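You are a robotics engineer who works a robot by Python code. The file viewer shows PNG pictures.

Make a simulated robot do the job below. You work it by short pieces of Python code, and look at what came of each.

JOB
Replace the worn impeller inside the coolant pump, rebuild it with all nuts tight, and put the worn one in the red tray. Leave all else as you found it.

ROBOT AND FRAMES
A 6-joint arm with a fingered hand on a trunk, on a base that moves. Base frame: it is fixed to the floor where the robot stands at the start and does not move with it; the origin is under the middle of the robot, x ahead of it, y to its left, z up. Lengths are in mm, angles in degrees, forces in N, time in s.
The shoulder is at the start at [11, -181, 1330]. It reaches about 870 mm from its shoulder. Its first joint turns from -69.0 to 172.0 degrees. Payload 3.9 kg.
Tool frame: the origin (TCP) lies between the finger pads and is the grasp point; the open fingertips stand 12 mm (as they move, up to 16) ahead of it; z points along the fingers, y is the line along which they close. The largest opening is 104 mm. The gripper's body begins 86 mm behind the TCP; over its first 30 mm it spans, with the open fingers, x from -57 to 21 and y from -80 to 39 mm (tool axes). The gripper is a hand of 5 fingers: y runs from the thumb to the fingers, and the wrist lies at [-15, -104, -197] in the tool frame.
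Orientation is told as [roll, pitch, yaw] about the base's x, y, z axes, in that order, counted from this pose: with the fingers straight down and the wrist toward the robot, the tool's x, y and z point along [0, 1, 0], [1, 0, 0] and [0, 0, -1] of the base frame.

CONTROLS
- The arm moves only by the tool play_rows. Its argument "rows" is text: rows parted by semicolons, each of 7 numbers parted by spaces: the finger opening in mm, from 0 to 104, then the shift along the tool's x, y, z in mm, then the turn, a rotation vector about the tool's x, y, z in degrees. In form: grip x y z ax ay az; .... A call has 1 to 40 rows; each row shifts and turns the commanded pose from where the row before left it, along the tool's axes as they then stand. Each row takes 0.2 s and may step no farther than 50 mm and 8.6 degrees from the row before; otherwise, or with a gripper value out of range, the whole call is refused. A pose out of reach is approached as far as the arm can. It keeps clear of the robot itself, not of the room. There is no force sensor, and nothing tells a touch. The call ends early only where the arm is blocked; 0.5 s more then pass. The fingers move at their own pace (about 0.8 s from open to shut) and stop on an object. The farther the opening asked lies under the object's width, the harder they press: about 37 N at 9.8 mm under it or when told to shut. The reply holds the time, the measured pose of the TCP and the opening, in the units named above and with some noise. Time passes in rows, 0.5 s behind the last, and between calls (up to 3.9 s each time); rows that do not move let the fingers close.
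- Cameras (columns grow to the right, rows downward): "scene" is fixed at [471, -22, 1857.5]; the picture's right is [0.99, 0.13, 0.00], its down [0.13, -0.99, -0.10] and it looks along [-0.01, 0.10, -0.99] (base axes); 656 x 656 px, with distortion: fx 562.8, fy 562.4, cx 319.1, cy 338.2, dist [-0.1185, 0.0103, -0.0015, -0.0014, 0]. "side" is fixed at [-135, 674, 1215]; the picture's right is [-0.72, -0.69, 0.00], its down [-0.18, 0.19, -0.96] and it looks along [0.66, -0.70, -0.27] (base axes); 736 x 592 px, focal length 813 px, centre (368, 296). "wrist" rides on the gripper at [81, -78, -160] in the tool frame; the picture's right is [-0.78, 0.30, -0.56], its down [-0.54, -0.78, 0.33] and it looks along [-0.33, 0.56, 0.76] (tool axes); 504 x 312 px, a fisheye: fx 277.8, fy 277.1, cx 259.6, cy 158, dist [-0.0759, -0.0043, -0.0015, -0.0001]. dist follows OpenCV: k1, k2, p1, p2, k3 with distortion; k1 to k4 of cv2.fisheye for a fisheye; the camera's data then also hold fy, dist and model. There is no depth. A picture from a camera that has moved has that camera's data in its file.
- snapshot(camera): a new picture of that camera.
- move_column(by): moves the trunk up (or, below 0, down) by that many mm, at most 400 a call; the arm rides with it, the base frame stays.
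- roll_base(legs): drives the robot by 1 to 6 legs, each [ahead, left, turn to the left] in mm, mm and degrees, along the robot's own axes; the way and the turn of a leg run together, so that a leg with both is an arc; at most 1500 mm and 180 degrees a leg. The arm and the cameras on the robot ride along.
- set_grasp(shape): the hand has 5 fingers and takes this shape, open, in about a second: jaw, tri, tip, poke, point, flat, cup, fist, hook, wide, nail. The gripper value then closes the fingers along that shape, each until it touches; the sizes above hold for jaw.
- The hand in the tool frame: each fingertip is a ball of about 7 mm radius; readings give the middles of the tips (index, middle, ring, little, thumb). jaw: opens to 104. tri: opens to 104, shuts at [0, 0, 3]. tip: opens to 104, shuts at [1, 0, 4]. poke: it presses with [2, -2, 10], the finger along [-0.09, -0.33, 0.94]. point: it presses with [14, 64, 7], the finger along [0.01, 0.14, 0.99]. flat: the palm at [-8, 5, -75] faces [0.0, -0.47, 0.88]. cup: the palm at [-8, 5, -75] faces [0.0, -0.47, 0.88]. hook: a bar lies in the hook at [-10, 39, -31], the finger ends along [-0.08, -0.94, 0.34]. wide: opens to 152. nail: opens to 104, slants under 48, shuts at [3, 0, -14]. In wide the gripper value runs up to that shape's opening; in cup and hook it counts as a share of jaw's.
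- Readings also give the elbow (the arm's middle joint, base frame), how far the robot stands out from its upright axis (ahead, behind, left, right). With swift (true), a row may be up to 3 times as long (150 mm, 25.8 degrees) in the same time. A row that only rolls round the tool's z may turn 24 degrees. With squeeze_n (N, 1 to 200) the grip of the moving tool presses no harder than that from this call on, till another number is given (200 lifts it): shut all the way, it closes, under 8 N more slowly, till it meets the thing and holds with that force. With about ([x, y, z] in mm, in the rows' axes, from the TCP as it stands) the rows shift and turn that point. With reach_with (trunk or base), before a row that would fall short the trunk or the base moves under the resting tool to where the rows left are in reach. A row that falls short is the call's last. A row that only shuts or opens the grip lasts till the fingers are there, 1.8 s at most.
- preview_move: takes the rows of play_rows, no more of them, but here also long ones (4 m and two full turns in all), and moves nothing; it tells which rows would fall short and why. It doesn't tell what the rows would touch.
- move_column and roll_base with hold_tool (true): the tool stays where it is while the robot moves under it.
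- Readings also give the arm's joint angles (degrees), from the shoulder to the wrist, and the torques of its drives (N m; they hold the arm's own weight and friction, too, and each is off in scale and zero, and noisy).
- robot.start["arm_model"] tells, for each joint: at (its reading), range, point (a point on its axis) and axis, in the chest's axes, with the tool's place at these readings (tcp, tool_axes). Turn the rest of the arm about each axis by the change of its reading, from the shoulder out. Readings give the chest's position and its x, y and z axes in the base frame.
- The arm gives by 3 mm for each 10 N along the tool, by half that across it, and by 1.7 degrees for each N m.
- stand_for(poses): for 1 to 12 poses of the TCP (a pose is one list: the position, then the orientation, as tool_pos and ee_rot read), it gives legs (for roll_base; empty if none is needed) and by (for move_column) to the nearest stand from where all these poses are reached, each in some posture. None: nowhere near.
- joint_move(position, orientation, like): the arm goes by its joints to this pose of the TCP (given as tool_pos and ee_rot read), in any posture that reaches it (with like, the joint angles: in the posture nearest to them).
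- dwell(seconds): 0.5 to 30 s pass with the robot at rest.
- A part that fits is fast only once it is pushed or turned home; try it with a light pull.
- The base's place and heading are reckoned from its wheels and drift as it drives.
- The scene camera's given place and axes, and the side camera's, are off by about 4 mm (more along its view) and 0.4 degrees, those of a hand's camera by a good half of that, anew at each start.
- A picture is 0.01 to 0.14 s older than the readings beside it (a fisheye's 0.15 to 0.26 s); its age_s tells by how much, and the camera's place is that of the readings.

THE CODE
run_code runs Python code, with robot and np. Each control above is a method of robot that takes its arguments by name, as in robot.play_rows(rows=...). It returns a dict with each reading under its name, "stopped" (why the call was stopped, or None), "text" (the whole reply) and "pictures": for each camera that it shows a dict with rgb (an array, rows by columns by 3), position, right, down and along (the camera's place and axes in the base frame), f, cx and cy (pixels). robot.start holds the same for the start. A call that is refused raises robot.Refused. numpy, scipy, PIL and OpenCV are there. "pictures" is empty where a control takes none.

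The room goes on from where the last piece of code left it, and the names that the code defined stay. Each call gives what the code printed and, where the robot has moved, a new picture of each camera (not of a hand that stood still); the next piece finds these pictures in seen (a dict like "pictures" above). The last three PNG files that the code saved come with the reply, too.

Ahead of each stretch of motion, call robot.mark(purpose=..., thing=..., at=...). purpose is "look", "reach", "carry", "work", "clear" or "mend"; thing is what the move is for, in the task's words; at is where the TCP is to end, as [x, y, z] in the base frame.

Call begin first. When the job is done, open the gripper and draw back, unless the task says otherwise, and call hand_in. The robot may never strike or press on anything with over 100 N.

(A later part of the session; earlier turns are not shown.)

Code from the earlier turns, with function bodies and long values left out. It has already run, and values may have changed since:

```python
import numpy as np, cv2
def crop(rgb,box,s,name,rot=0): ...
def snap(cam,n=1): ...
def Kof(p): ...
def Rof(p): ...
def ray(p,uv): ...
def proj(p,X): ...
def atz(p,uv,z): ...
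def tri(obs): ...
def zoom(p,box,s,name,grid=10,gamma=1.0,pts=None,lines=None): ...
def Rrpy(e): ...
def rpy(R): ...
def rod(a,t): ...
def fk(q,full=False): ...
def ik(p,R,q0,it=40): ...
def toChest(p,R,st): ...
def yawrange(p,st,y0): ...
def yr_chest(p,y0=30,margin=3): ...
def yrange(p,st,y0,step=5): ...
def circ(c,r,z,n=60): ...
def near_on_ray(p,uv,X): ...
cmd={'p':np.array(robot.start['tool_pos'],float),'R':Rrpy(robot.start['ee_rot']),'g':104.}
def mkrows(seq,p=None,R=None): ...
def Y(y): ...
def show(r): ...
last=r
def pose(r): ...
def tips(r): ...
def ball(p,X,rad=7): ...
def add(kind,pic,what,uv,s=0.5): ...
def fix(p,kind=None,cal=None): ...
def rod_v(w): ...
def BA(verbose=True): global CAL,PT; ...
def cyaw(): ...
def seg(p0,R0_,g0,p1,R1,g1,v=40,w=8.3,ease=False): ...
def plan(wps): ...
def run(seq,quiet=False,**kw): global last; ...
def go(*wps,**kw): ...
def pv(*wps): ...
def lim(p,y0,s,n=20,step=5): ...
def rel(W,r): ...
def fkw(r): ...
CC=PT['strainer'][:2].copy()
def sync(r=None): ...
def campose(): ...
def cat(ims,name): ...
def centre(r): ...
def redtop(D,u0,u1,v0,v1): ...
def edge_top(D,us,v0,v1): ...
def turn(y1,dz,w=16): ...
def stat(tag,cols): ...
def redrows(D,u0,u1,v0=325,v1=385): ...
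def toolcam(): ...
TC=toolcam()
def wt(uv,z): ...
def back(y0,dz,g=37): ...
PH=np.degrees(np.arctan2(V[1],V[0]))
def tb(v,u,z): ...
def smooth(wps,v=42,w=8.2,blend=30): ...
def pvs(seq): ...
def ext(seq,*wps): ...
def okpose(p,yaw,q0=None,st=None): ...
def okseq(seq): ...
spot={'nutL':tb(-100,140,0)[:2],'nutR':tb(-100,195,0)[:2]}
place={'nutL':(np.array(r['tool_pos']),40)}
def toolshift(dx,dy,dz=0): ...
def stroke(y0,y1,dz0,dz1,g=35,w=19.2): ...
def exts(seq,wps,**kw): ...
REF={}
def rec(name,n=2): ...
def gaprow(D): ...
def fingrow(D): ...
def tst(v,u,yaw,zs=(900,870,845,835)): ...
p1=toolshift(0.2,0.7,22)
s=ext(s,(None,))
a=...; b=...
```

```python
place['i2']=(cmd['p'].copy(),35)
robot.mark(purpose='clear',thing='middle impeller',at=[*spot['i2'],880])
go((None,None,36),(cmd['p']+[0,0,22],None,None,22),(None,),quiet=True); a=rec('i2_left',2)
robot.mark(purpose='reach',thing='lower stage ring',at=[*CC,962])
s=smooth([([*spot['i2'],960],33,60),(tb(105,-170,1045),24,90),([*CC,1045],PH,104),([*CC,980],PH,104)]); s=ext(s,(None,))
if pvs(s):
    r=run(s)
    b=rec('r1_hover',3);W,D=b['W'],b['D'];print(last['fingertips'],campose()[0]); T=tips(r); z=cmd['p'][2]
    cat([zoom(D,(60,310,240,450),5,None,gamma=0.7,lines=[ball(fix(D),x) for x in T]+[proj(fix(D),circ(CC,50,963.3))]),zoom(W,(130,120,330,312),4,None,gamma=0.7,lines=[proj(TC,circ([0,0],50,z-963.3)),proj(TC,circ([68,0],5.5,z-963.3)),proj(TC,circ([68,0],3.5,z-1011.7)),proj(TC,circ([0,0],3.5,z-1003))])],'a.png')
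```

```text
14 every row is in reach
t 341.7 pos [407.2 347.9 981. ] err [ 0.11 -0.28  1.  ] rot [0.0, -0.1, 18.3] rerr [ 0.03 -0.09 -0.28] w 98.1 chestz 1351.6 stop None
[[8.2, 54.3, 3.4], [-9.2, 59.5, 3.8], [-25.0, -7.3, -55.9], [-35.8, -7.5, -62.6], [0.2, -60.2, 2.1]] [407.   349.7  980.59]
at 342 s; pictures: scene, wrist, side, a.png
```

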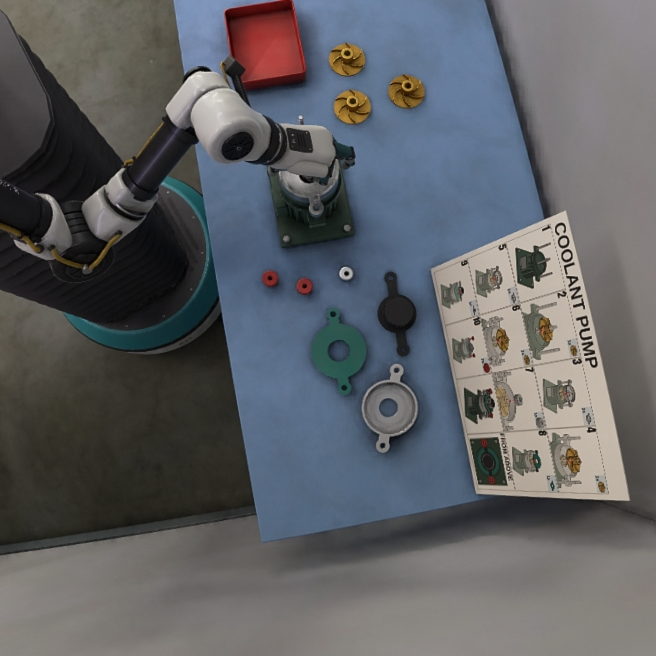

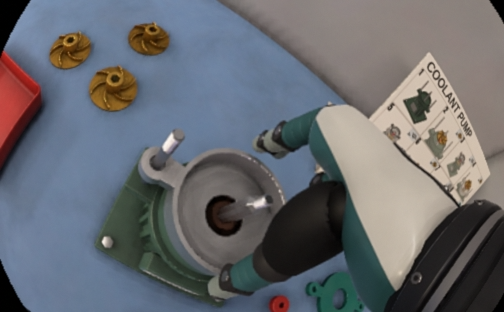

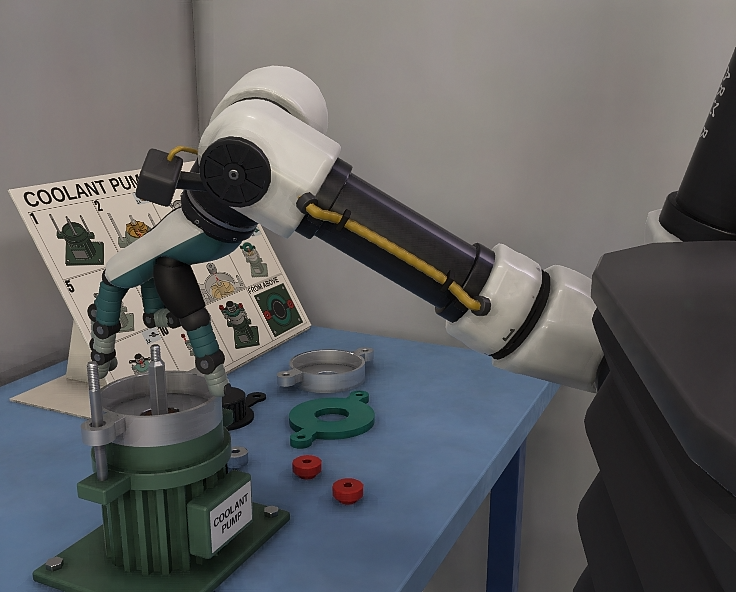

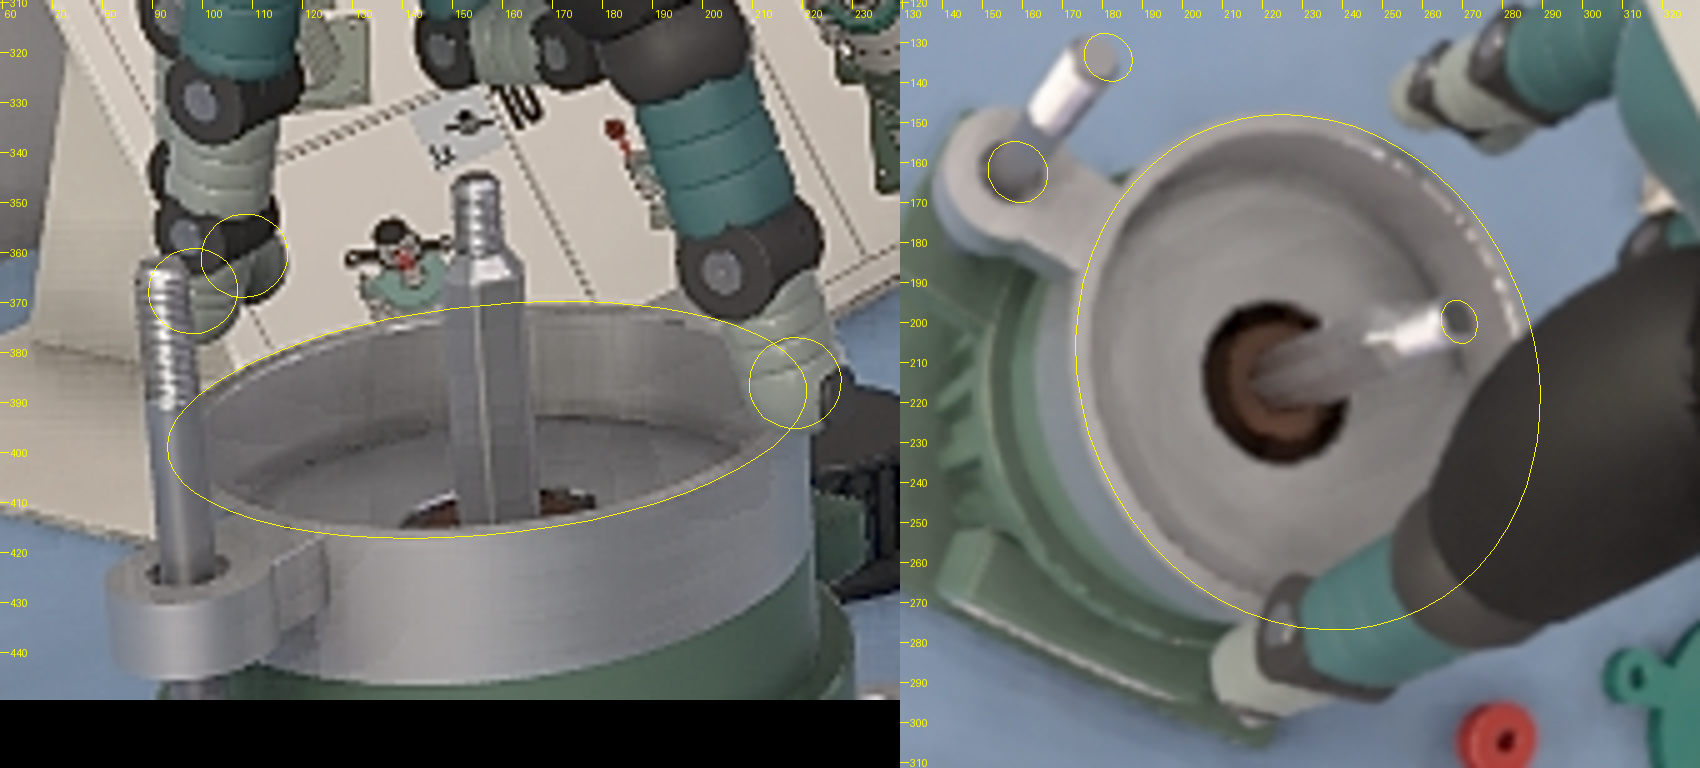

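```python
r=robot.dwell(seconds=1); print(r['fingertips'],r['width'],r['tool_pos'])
```

```text
[[8.2, 54.3, 3.4], [-9.2, 59.5, 3.8], [-25.0, -7.3, -55.9], [-35.8, -7.5, -62.6], [0.2, -60.2, 2.1]] 98.1 [407.2, 348.0, 981.1]
at 343 s; pictures: scene, wrist, side
```

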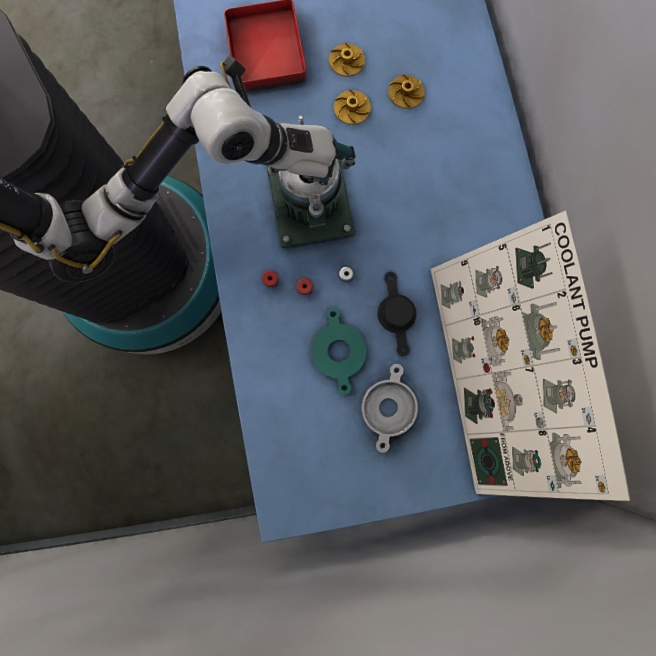

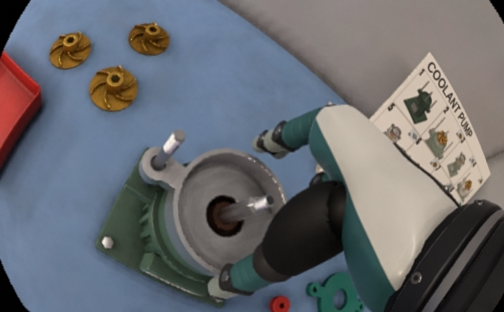

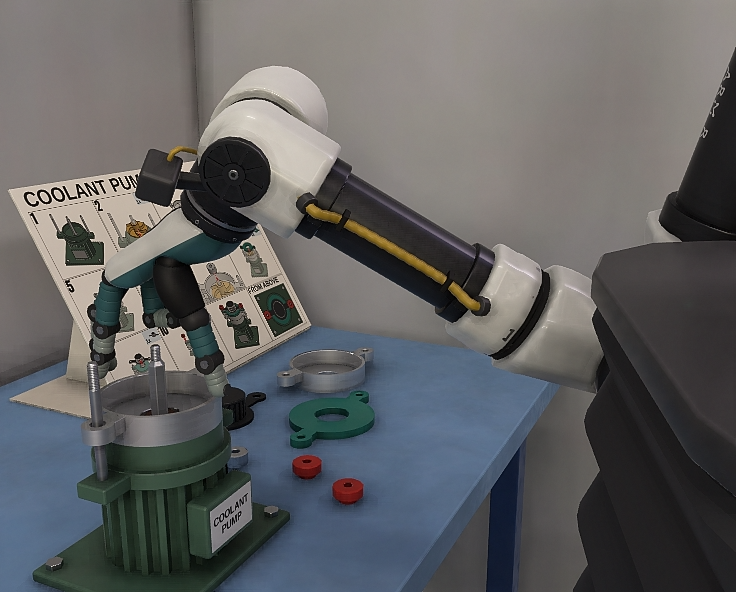

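```python
go((toolshift(0.6,0.9,18.8),None,None,6.5),(None,)); print(last['fingertips'],last['joint torques'])
go((toolshift(0,-0.7,0),None,None),(None,None,80),squeeze_n=25); print(last['fingertips'],last['joint torques'])
a=rec('r1_grip')
robot.mark(purpose='carry',thing='lower stage ring',at=[*spot['cov'],853])
go((cmd['p']+[0,0,12],None,None,6),(None,)); print(last['fingertips'],last['joint torques'])
b=rec('r1_12')
cat([zoom(a['D'],(60,340,240,460),4,None,gamma=0.7),zoom(b['D'],(60,340,240,460),4,None,gamma=0.7)],'a.png')
cat([zoom(x['W'],(140,122,200,182),7,None,gamma=0.7) for x in(a,b)]+[zoom(x['S'],(295,182,335,222),10,None,gamma=0.7) for x in(a,b)],'b.png')
```

```text
t 344.0 pos [408.2 348.  960.9] err [ 0.45 -1.04 -0.3 ] rot [0.0, -0.1, 18.3] rerr [ 0.03 -0.09 -0.28] w 98.3 chestz 1351.6 stop None
[[9.9, 56.9, 2.9], [-9.2, 59.5, 3.8], [-25.0, -7.3, -55.9], [-35.8, -7.5, -62.6], [0.2, -60.2, 2.1]] [8.25, 3.56, 0.19, 7.06, -0.85, 0.59, 0.04]
t 345.2 pos [406.4 349.6 963.5] err [-0.69  0.78  2.3 ] rot [0.1, -0.2, 18.3] rerr [ 0.16 -0.16 -0.27] w 96.4 chestz 1351.7 stop None
[[9.1, 54.6, 3.5], [-8.9, 52.7, 3.6], [-25.1, -6.6, -60.2], [-36.1, -7.7, -67.7], [0.0, -53.7, 2.8]] [7.92, 3.88, 0.34, 6.21, -0.68, 0.44, 0.03]
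t 346.2 pos [407.4 349.2 973.4] err [0.31 0.38 0.2 ] rot [0.0, -0.1, 18.3] rerr [ 0.03 -0.09 -0.28] w 95.5 chestz 1351.6 stop None
[[9.9, 53.6, 3.7], [-8.9, 52.7, 3.6], [-24.9, -5.2, -64.1], [-36.9, -5.3, -69.8], [0.0, -53.7, 2.8]] [9.99, 3.58, 0.41, 7.72, -1.13, 0.79, 0.05]
at 346 s; pictures: scene, wrist, side, a.png, b.png
```

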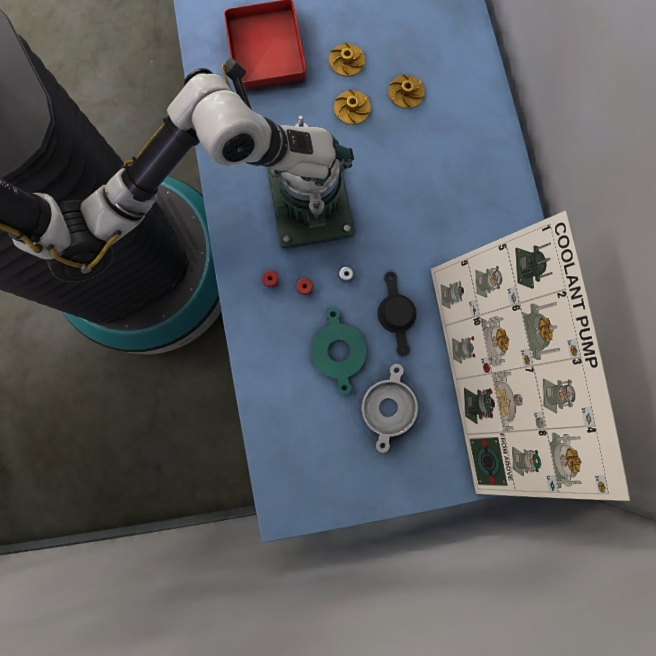

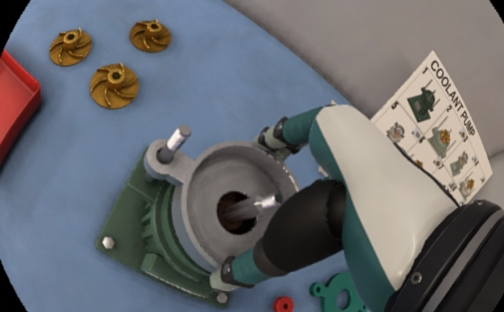

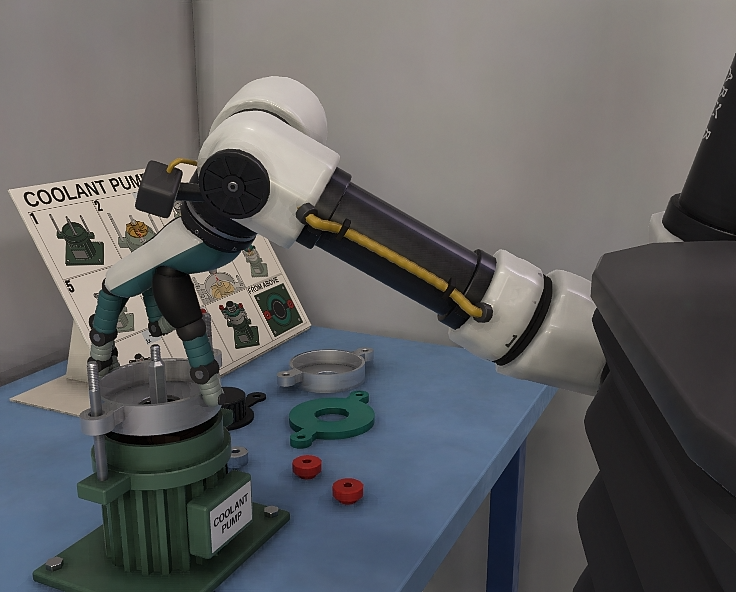

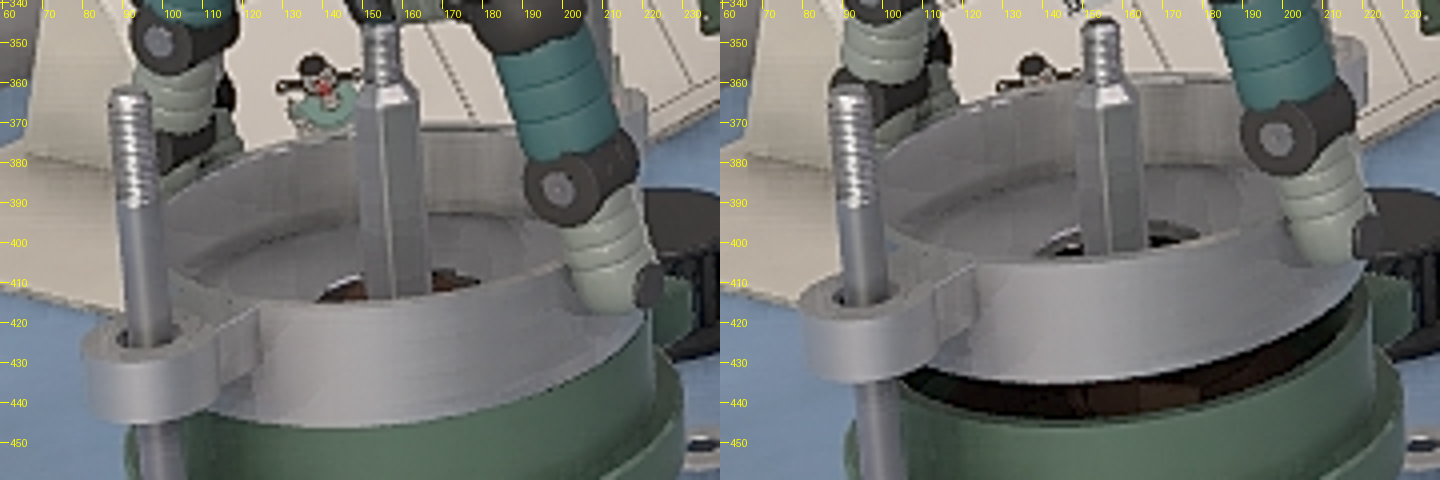

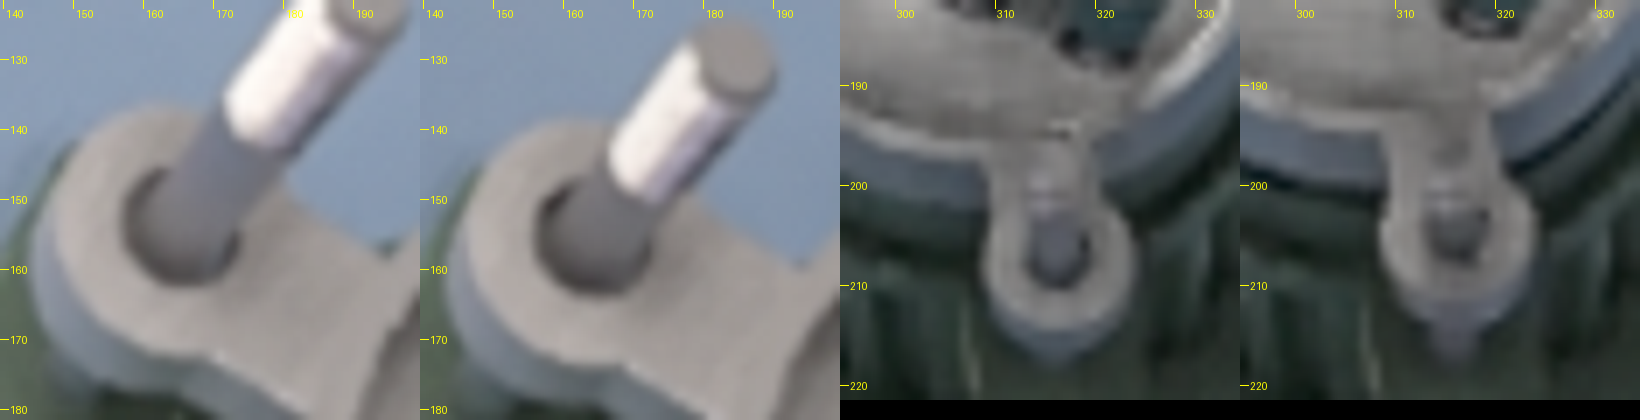

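```python
go((toolshift(-0.9,0,-4),None,None,6),(toolshift(-0.9,0,-28),None,None,6),(None,)); print(last['fingertips'],last['joint torques'])
b=rec('r1_40')
cat([zoom(b['D'],(60,310,240,440),4,None,gamma=0.7),zoom(b['W'],(140,122,200,182),7,None,gamma=0.7),zoom(b['S'],(295,178,335,218),10,None,gamma=0.7)],'a.png')
```

```text
t 347.9 pos [ 406.7  348.1 1002. ] err [-0.68  0.14  0.8 ] rot [0.0, -0.1, 18.4] rerr [ 0.03 -0.09 -0.18] w 95.3 chestz 1351.6 stop None
[[9.9, 53.6, 3.7], [-8.9, 52.7, 3.6], [-25.2, -3.5, -66.7], [-36.9, -5.3, -69.8], [0.5, -54.1, 2.3]] [10.54, 3.58, 0.61, 7.42, -1.2, 0.75, 0.04]
at 348 s; pictures: scene, wrist, side, a.png
```

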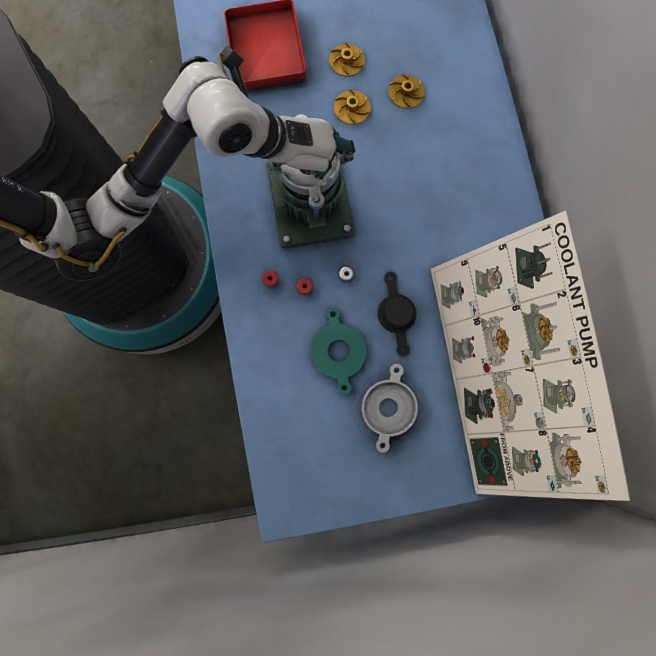

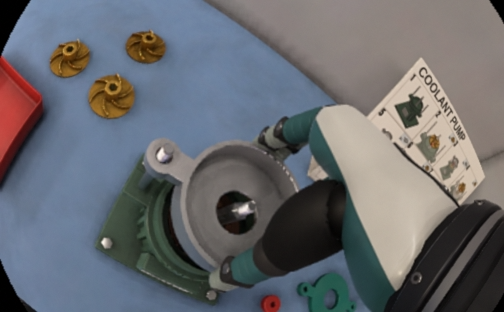

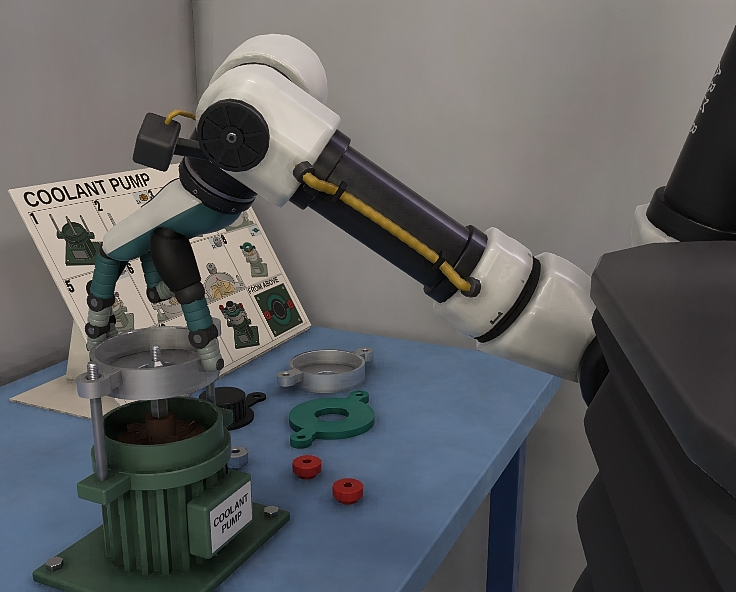

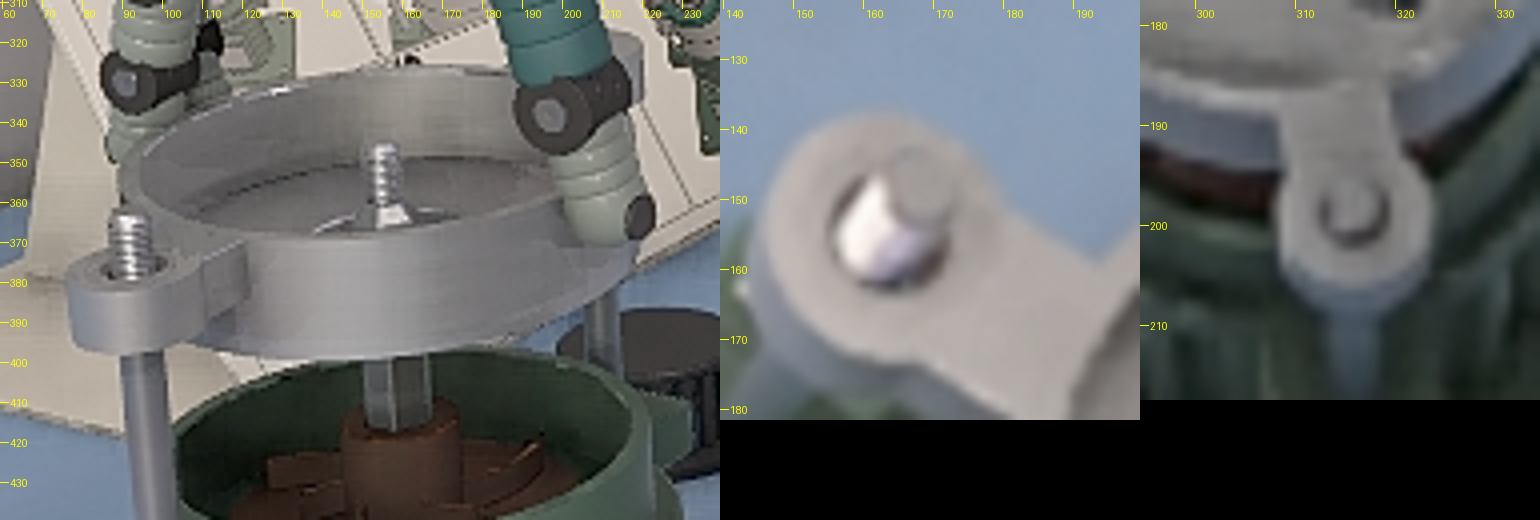

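```python
go((cmd['p']+[0,0,29],None,None,6),(None,)); b=rec('r1_up',3); print(last['fingertips'])
p_r1=np.r_[spot['cov']+cmd['R'][:2,0]*1.5,0]
s=smooth([(cmd['p']+[0,0,32],),(tb(100,190,1060),),(tb(90,285,955),),(p_r1+[0,0,885],),(p_r1+[0,0,860],)],v=38); s=ext(s,(None,))
if pvs(s):
    r=run(s); b=rec('r1_hover2',2); u,v=proj(fix(b['D']),[*spot['cov'],840]).astype(int)
    S9=snap('scene',6);D9=snap('side',4)
    cat([zoom(b['D'],(u-65,v-50,u+65,v+50),6,None,gamma=0.7),zoom(REF['r1_up']['D'],(60,280,240,400),5,None,gamma=0.7)],'a.png')
    cat([zoom(S9,(280,145,336,205),12,None,gamma=0.6),zoom(D9,(100,335,225,455),6,None,gamma=0.6)],'b.png')
```

```text
t 349.8 pos [ 408.1  348.6 1029.7] err [ 0.72  0.64 -0.5 ] rot [0.0, -0.1, 18.3] rerr [ 0.03 -0.09 -0.28] w 95.3 chestz 1351.6 stop None
[[9.9, 53.6, 3.7], [-8.9, 52.7, 3.6], [-25.2, -3.5, -66.7], [-36.9, -5.3, -69.8], [-0.5, -54.2, 2.9]]
16 every row is in reach
t 353.7 pos [499.2  70.1 859.7] err [-1.38  0.13 -0.3 ] rot [-0.1, 0.0, 18.4] rerr [-0.09 -0.03 -0.18] w 95.3 chestz 1350.5 stop None
at 354 s; pictures: scene, wrist, side, a.png, b.png
```

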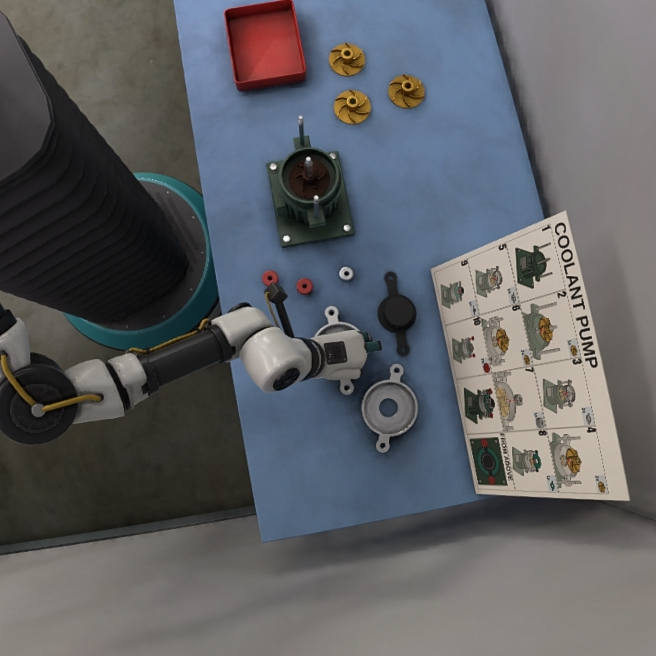

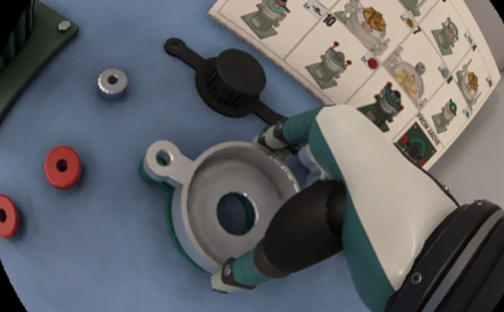

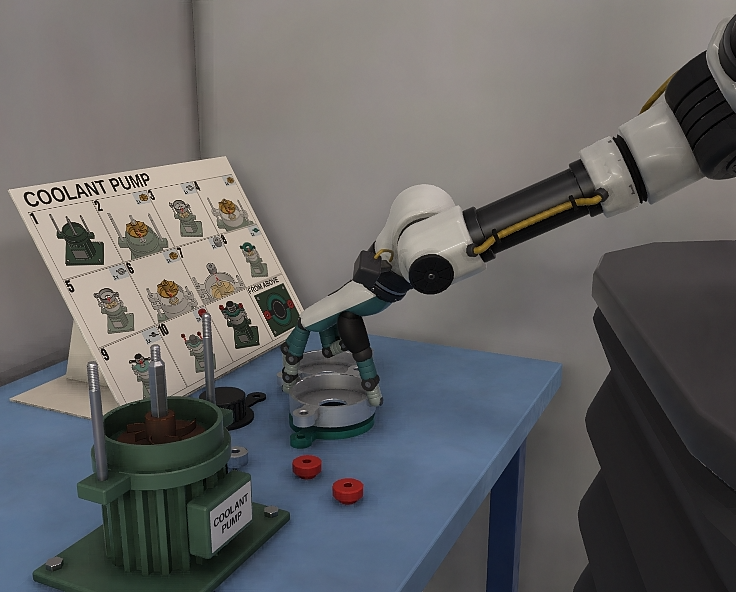

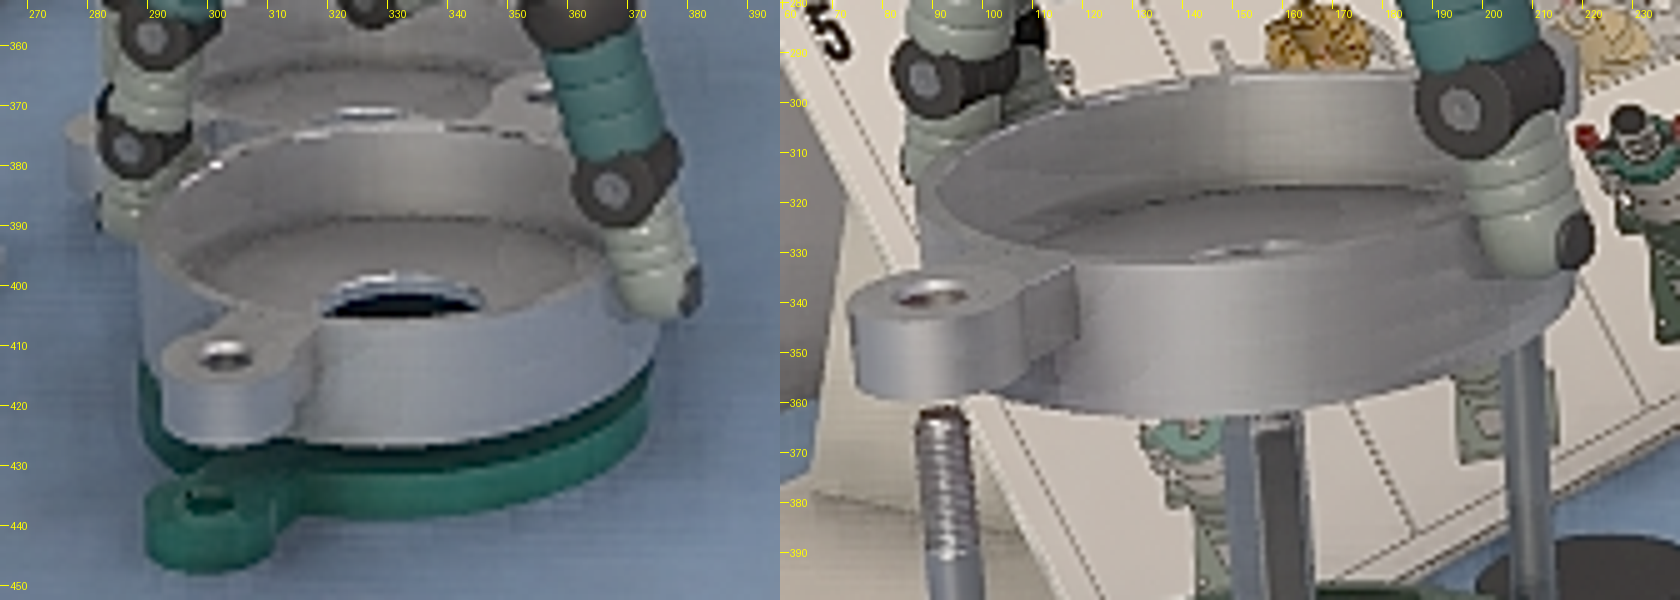

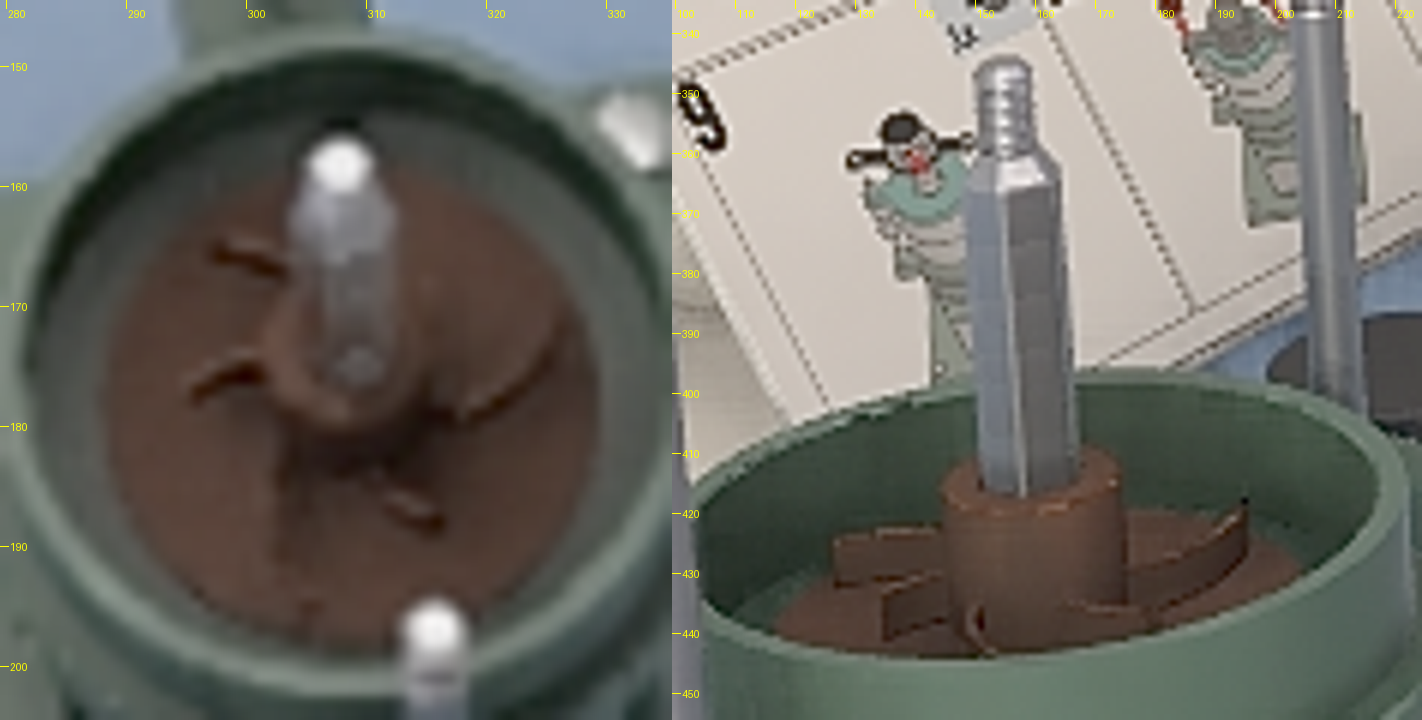

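```python
r=go((cmd['p']+[0,0,-6.4],None,None,3.2),(None,)); a=rec('r1_set',2); print(r['joint torques'],REF['r1_hover2']['r']['joint torques'])
place['r1']=(cmd['p'].copy(),PH)
robot.mark(purpose='clear',thing='lower stage ring',at=[*spot['cov'],885])
go((None,None,104),(cmd['p']+[0,0,18],None,None,9),(None,),quiet=True); a=rec('r1_left',2)
robot.mark(purpose='reach',thing='worn impeller',at=[*CC,944])
s=smooth([(p_r1+[0,0,888],None,100),(tb(90,280,960),None,75),(tb(95,180,1050),None,45),([*CC,1045],PH,36),([*CC,964],PH,36)]); s=ext(s,(None,))
if pvs(s):
    r=run(s)
    b=rec('i1_hover',3);W,D=b['W'],b['D'];print(last['fingertips'],campose()[0]); T=tips(r); z=cmd['p'][2]
    cat([zoom(D,(90,290,240,450),4.5,None,gamma=0.6,lines=[ball(fix(D),x) for x in T]+[proj(fix(D),circ(CC,11.7,945))]),zoom(W,(170,150,300,270),6,None,gamma=0.6,lines=[proj(TC,circ([0,0],11.7,z-945)),proj(TC,circ([0,0],3.5,z-1003))])],'b.png')
```

```text
t 354.5 pos [499.3  68.5 853.8] err [-1.28 -1.47  0.2 ] rot [0.0, 0.0, 18.4] rerr [ 0.    0.   -0.18] w 95.2 chestz 1350.5 stop None
[4.7, 15.21, 0.43, 3.5, -1.01, 0.83, 0.09] [5.12, 15.28, 0.26, 3.28, -1.03, 0.78, 0.1]
15 every row is in reach
t 360.3 pos [407.  348.  964.6] err [-0.09 -0.18  0.6 ] rot [-0.1, 0.0, 18.4] rerr [-0.09 -0.03 -0.18] w 34.5 chestz 1351.7 stop None
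[[8.5, 27.9, 4.1], [-8.9, 19.9, 3.4], [-24.6, -7.5, -56.1], [-35.4, -8.2, -62.1], [0.8, -15.6, 1.3]] [405.86 349.21 964.3 ]
at 360 s; pictures: scene, wrist, side, b.png
```

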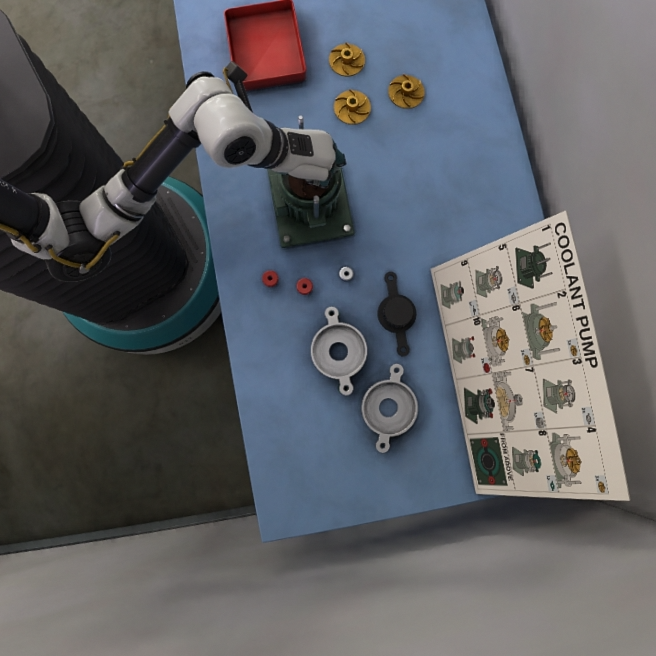

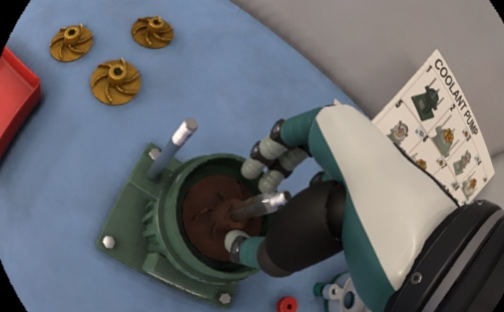

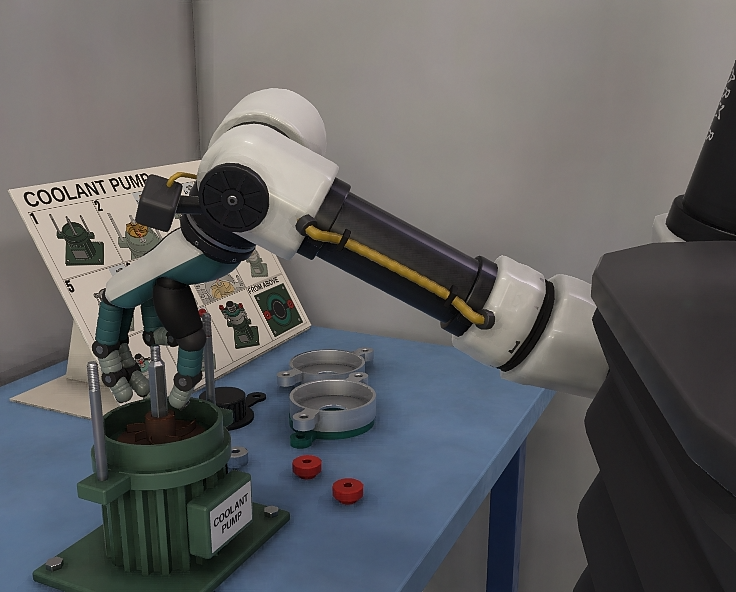

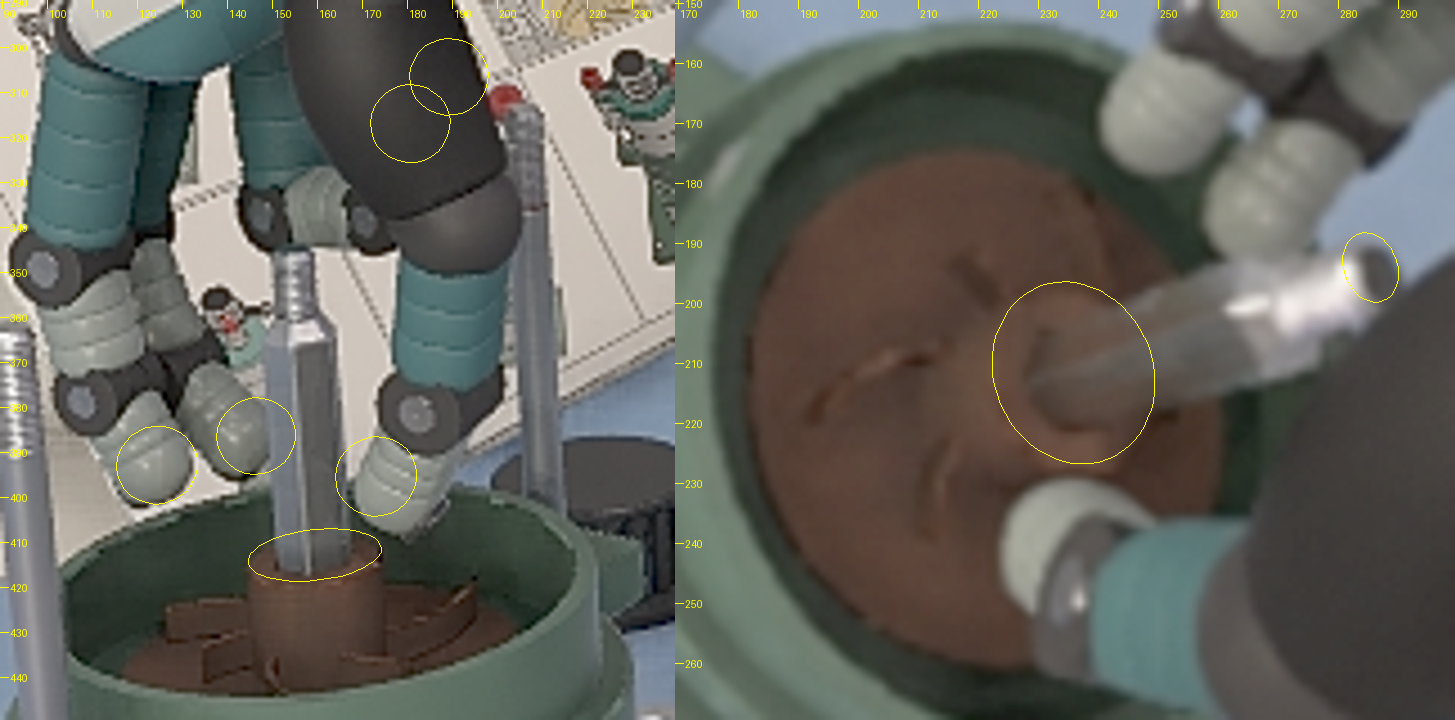

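```python
r=go((None,None,41)); print(r['fingertips'])
W=snap('wrist',1);D=snap('side',1);T=tips(r)
cat([zoom(D,(90,340,220,440),4.5,None,gamma=0.6,lines=[ball(fix(D),x) for x in T]),zoom(W,(170,150,300,270),4,None,gamma=0.6)],'b.png')
```

```text
t 361.0 pos [407.  348.  964.6] err [-0.09 -0.18  0.6 ] rot [-0.1, 0.0, 18.4] rerr [-0.09 -0.03 -0.18] w 40.0 chestz 1351.6 stop None
[[8.9, 26.3, 5.4], [-10.0, 28.3, 4.0], [-24.5, -7.0, -54.5], [-35.4, -8.8, -61.9], [0.3, -29.5, 3.5]]
at 361 s; pictures: scene, wrist, side, b.png
```

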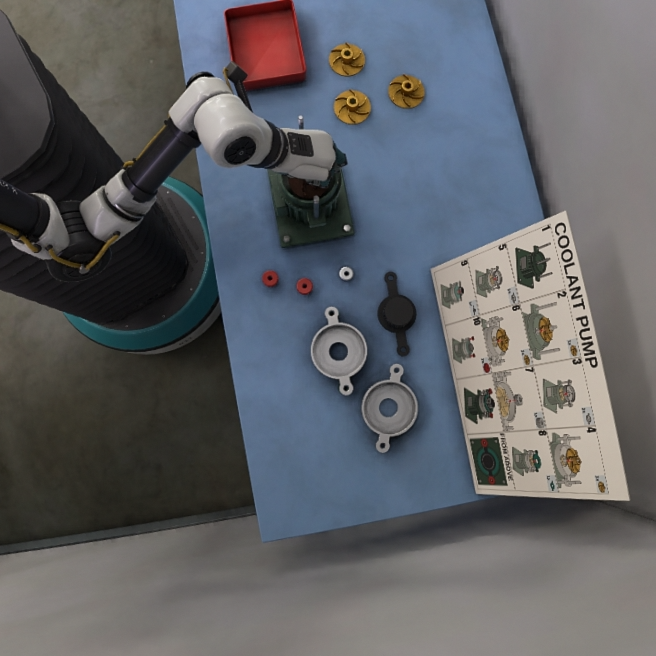

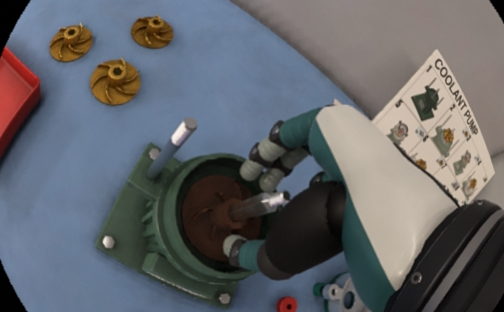

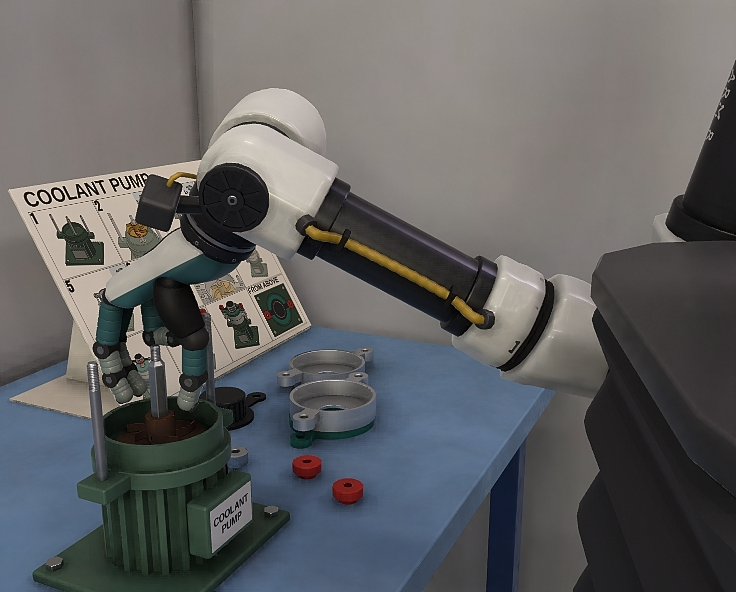

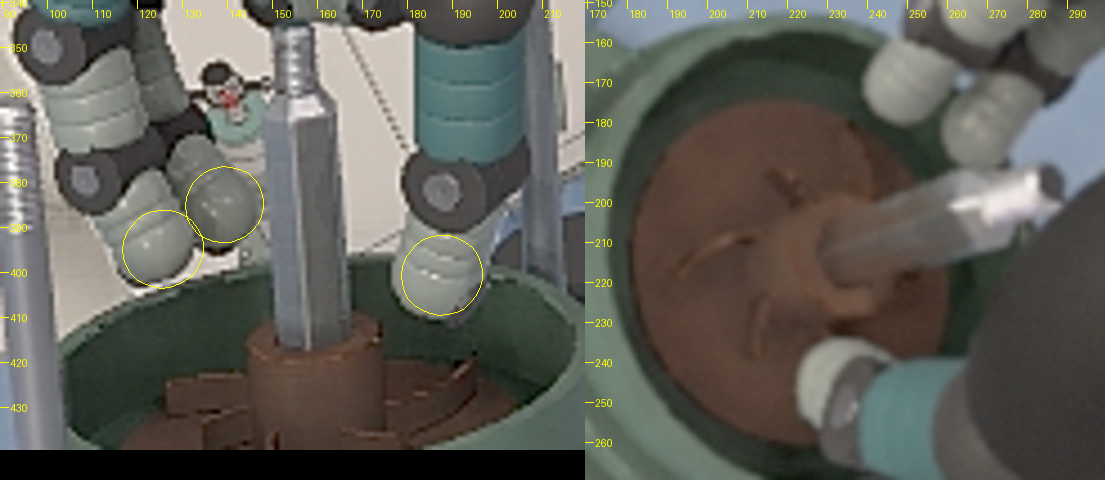

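```python
p1=toolshift(0,0,20)
go((p1+[0,0,6],None,41,10),(p1,None,41,6),(None,),(None,None,10),squeeze_n=15); print(last['fingertips'],centre(last),last['joint torques'])
a=rec('i1_grip')
robot.mark(purpose='carry',thing='worn impeller',at=[275,650,850])
go((cmd['p']+[0,0,30],None,None,5),(None,)); print(last['fingertips'],last['joint torques'])
b=rec('i1_30')
cat([zoom(a['D'],(100,340,230,450),5,None,gamma=0.6),zoom(b['D'],(100,340,230,450),5,None,gamma=0.6)],'a.png')
```

```text
t 363.4 pos [406.  347.9 944.2] err [-1.09 -0.28  0.2 ] rot [-0.1, 0.0, 18.4] rerr [-0.09 -0.03 -0.18] w 14.1 chestz 1351.6 stop None
[[9.4, 13.8, 5.5], [-9.2, 13.7, 3.3], [-25.0, -6.6, -60.1], [-35.0, -6.5, -67.0], [-0.7, -16.4, 3.1]] (array([0.17, 0.1 ]), np.float64(16.51991301520313), array([406.04, 348.09, 940.23])) [9.7, 3.26, 0.47, 8.39, -1.13, 0.9, 0.06]
t 364.9 pos [407.6 347.8 973.2] err [ 0.51 -0.38 -0.8 ] rot [-0.1, 0.0, 18.4] rerr [-0.09 -0.03 -0.18] w 15.1 chestz 1350.5 stop None
[[8.9, 14.3, 4.6], [-9.1, 12.1, 2.9], [-25.1, -5.5, -65.3], [-37.3, -5.7, -69.6], [-0.7, -16.4, 3.1]] [11.04, 3.2, 0.31, 8.27, -0.57, 1.14, 0.15]
at 365 s; pictures: scene, wrist, side, a.png
```

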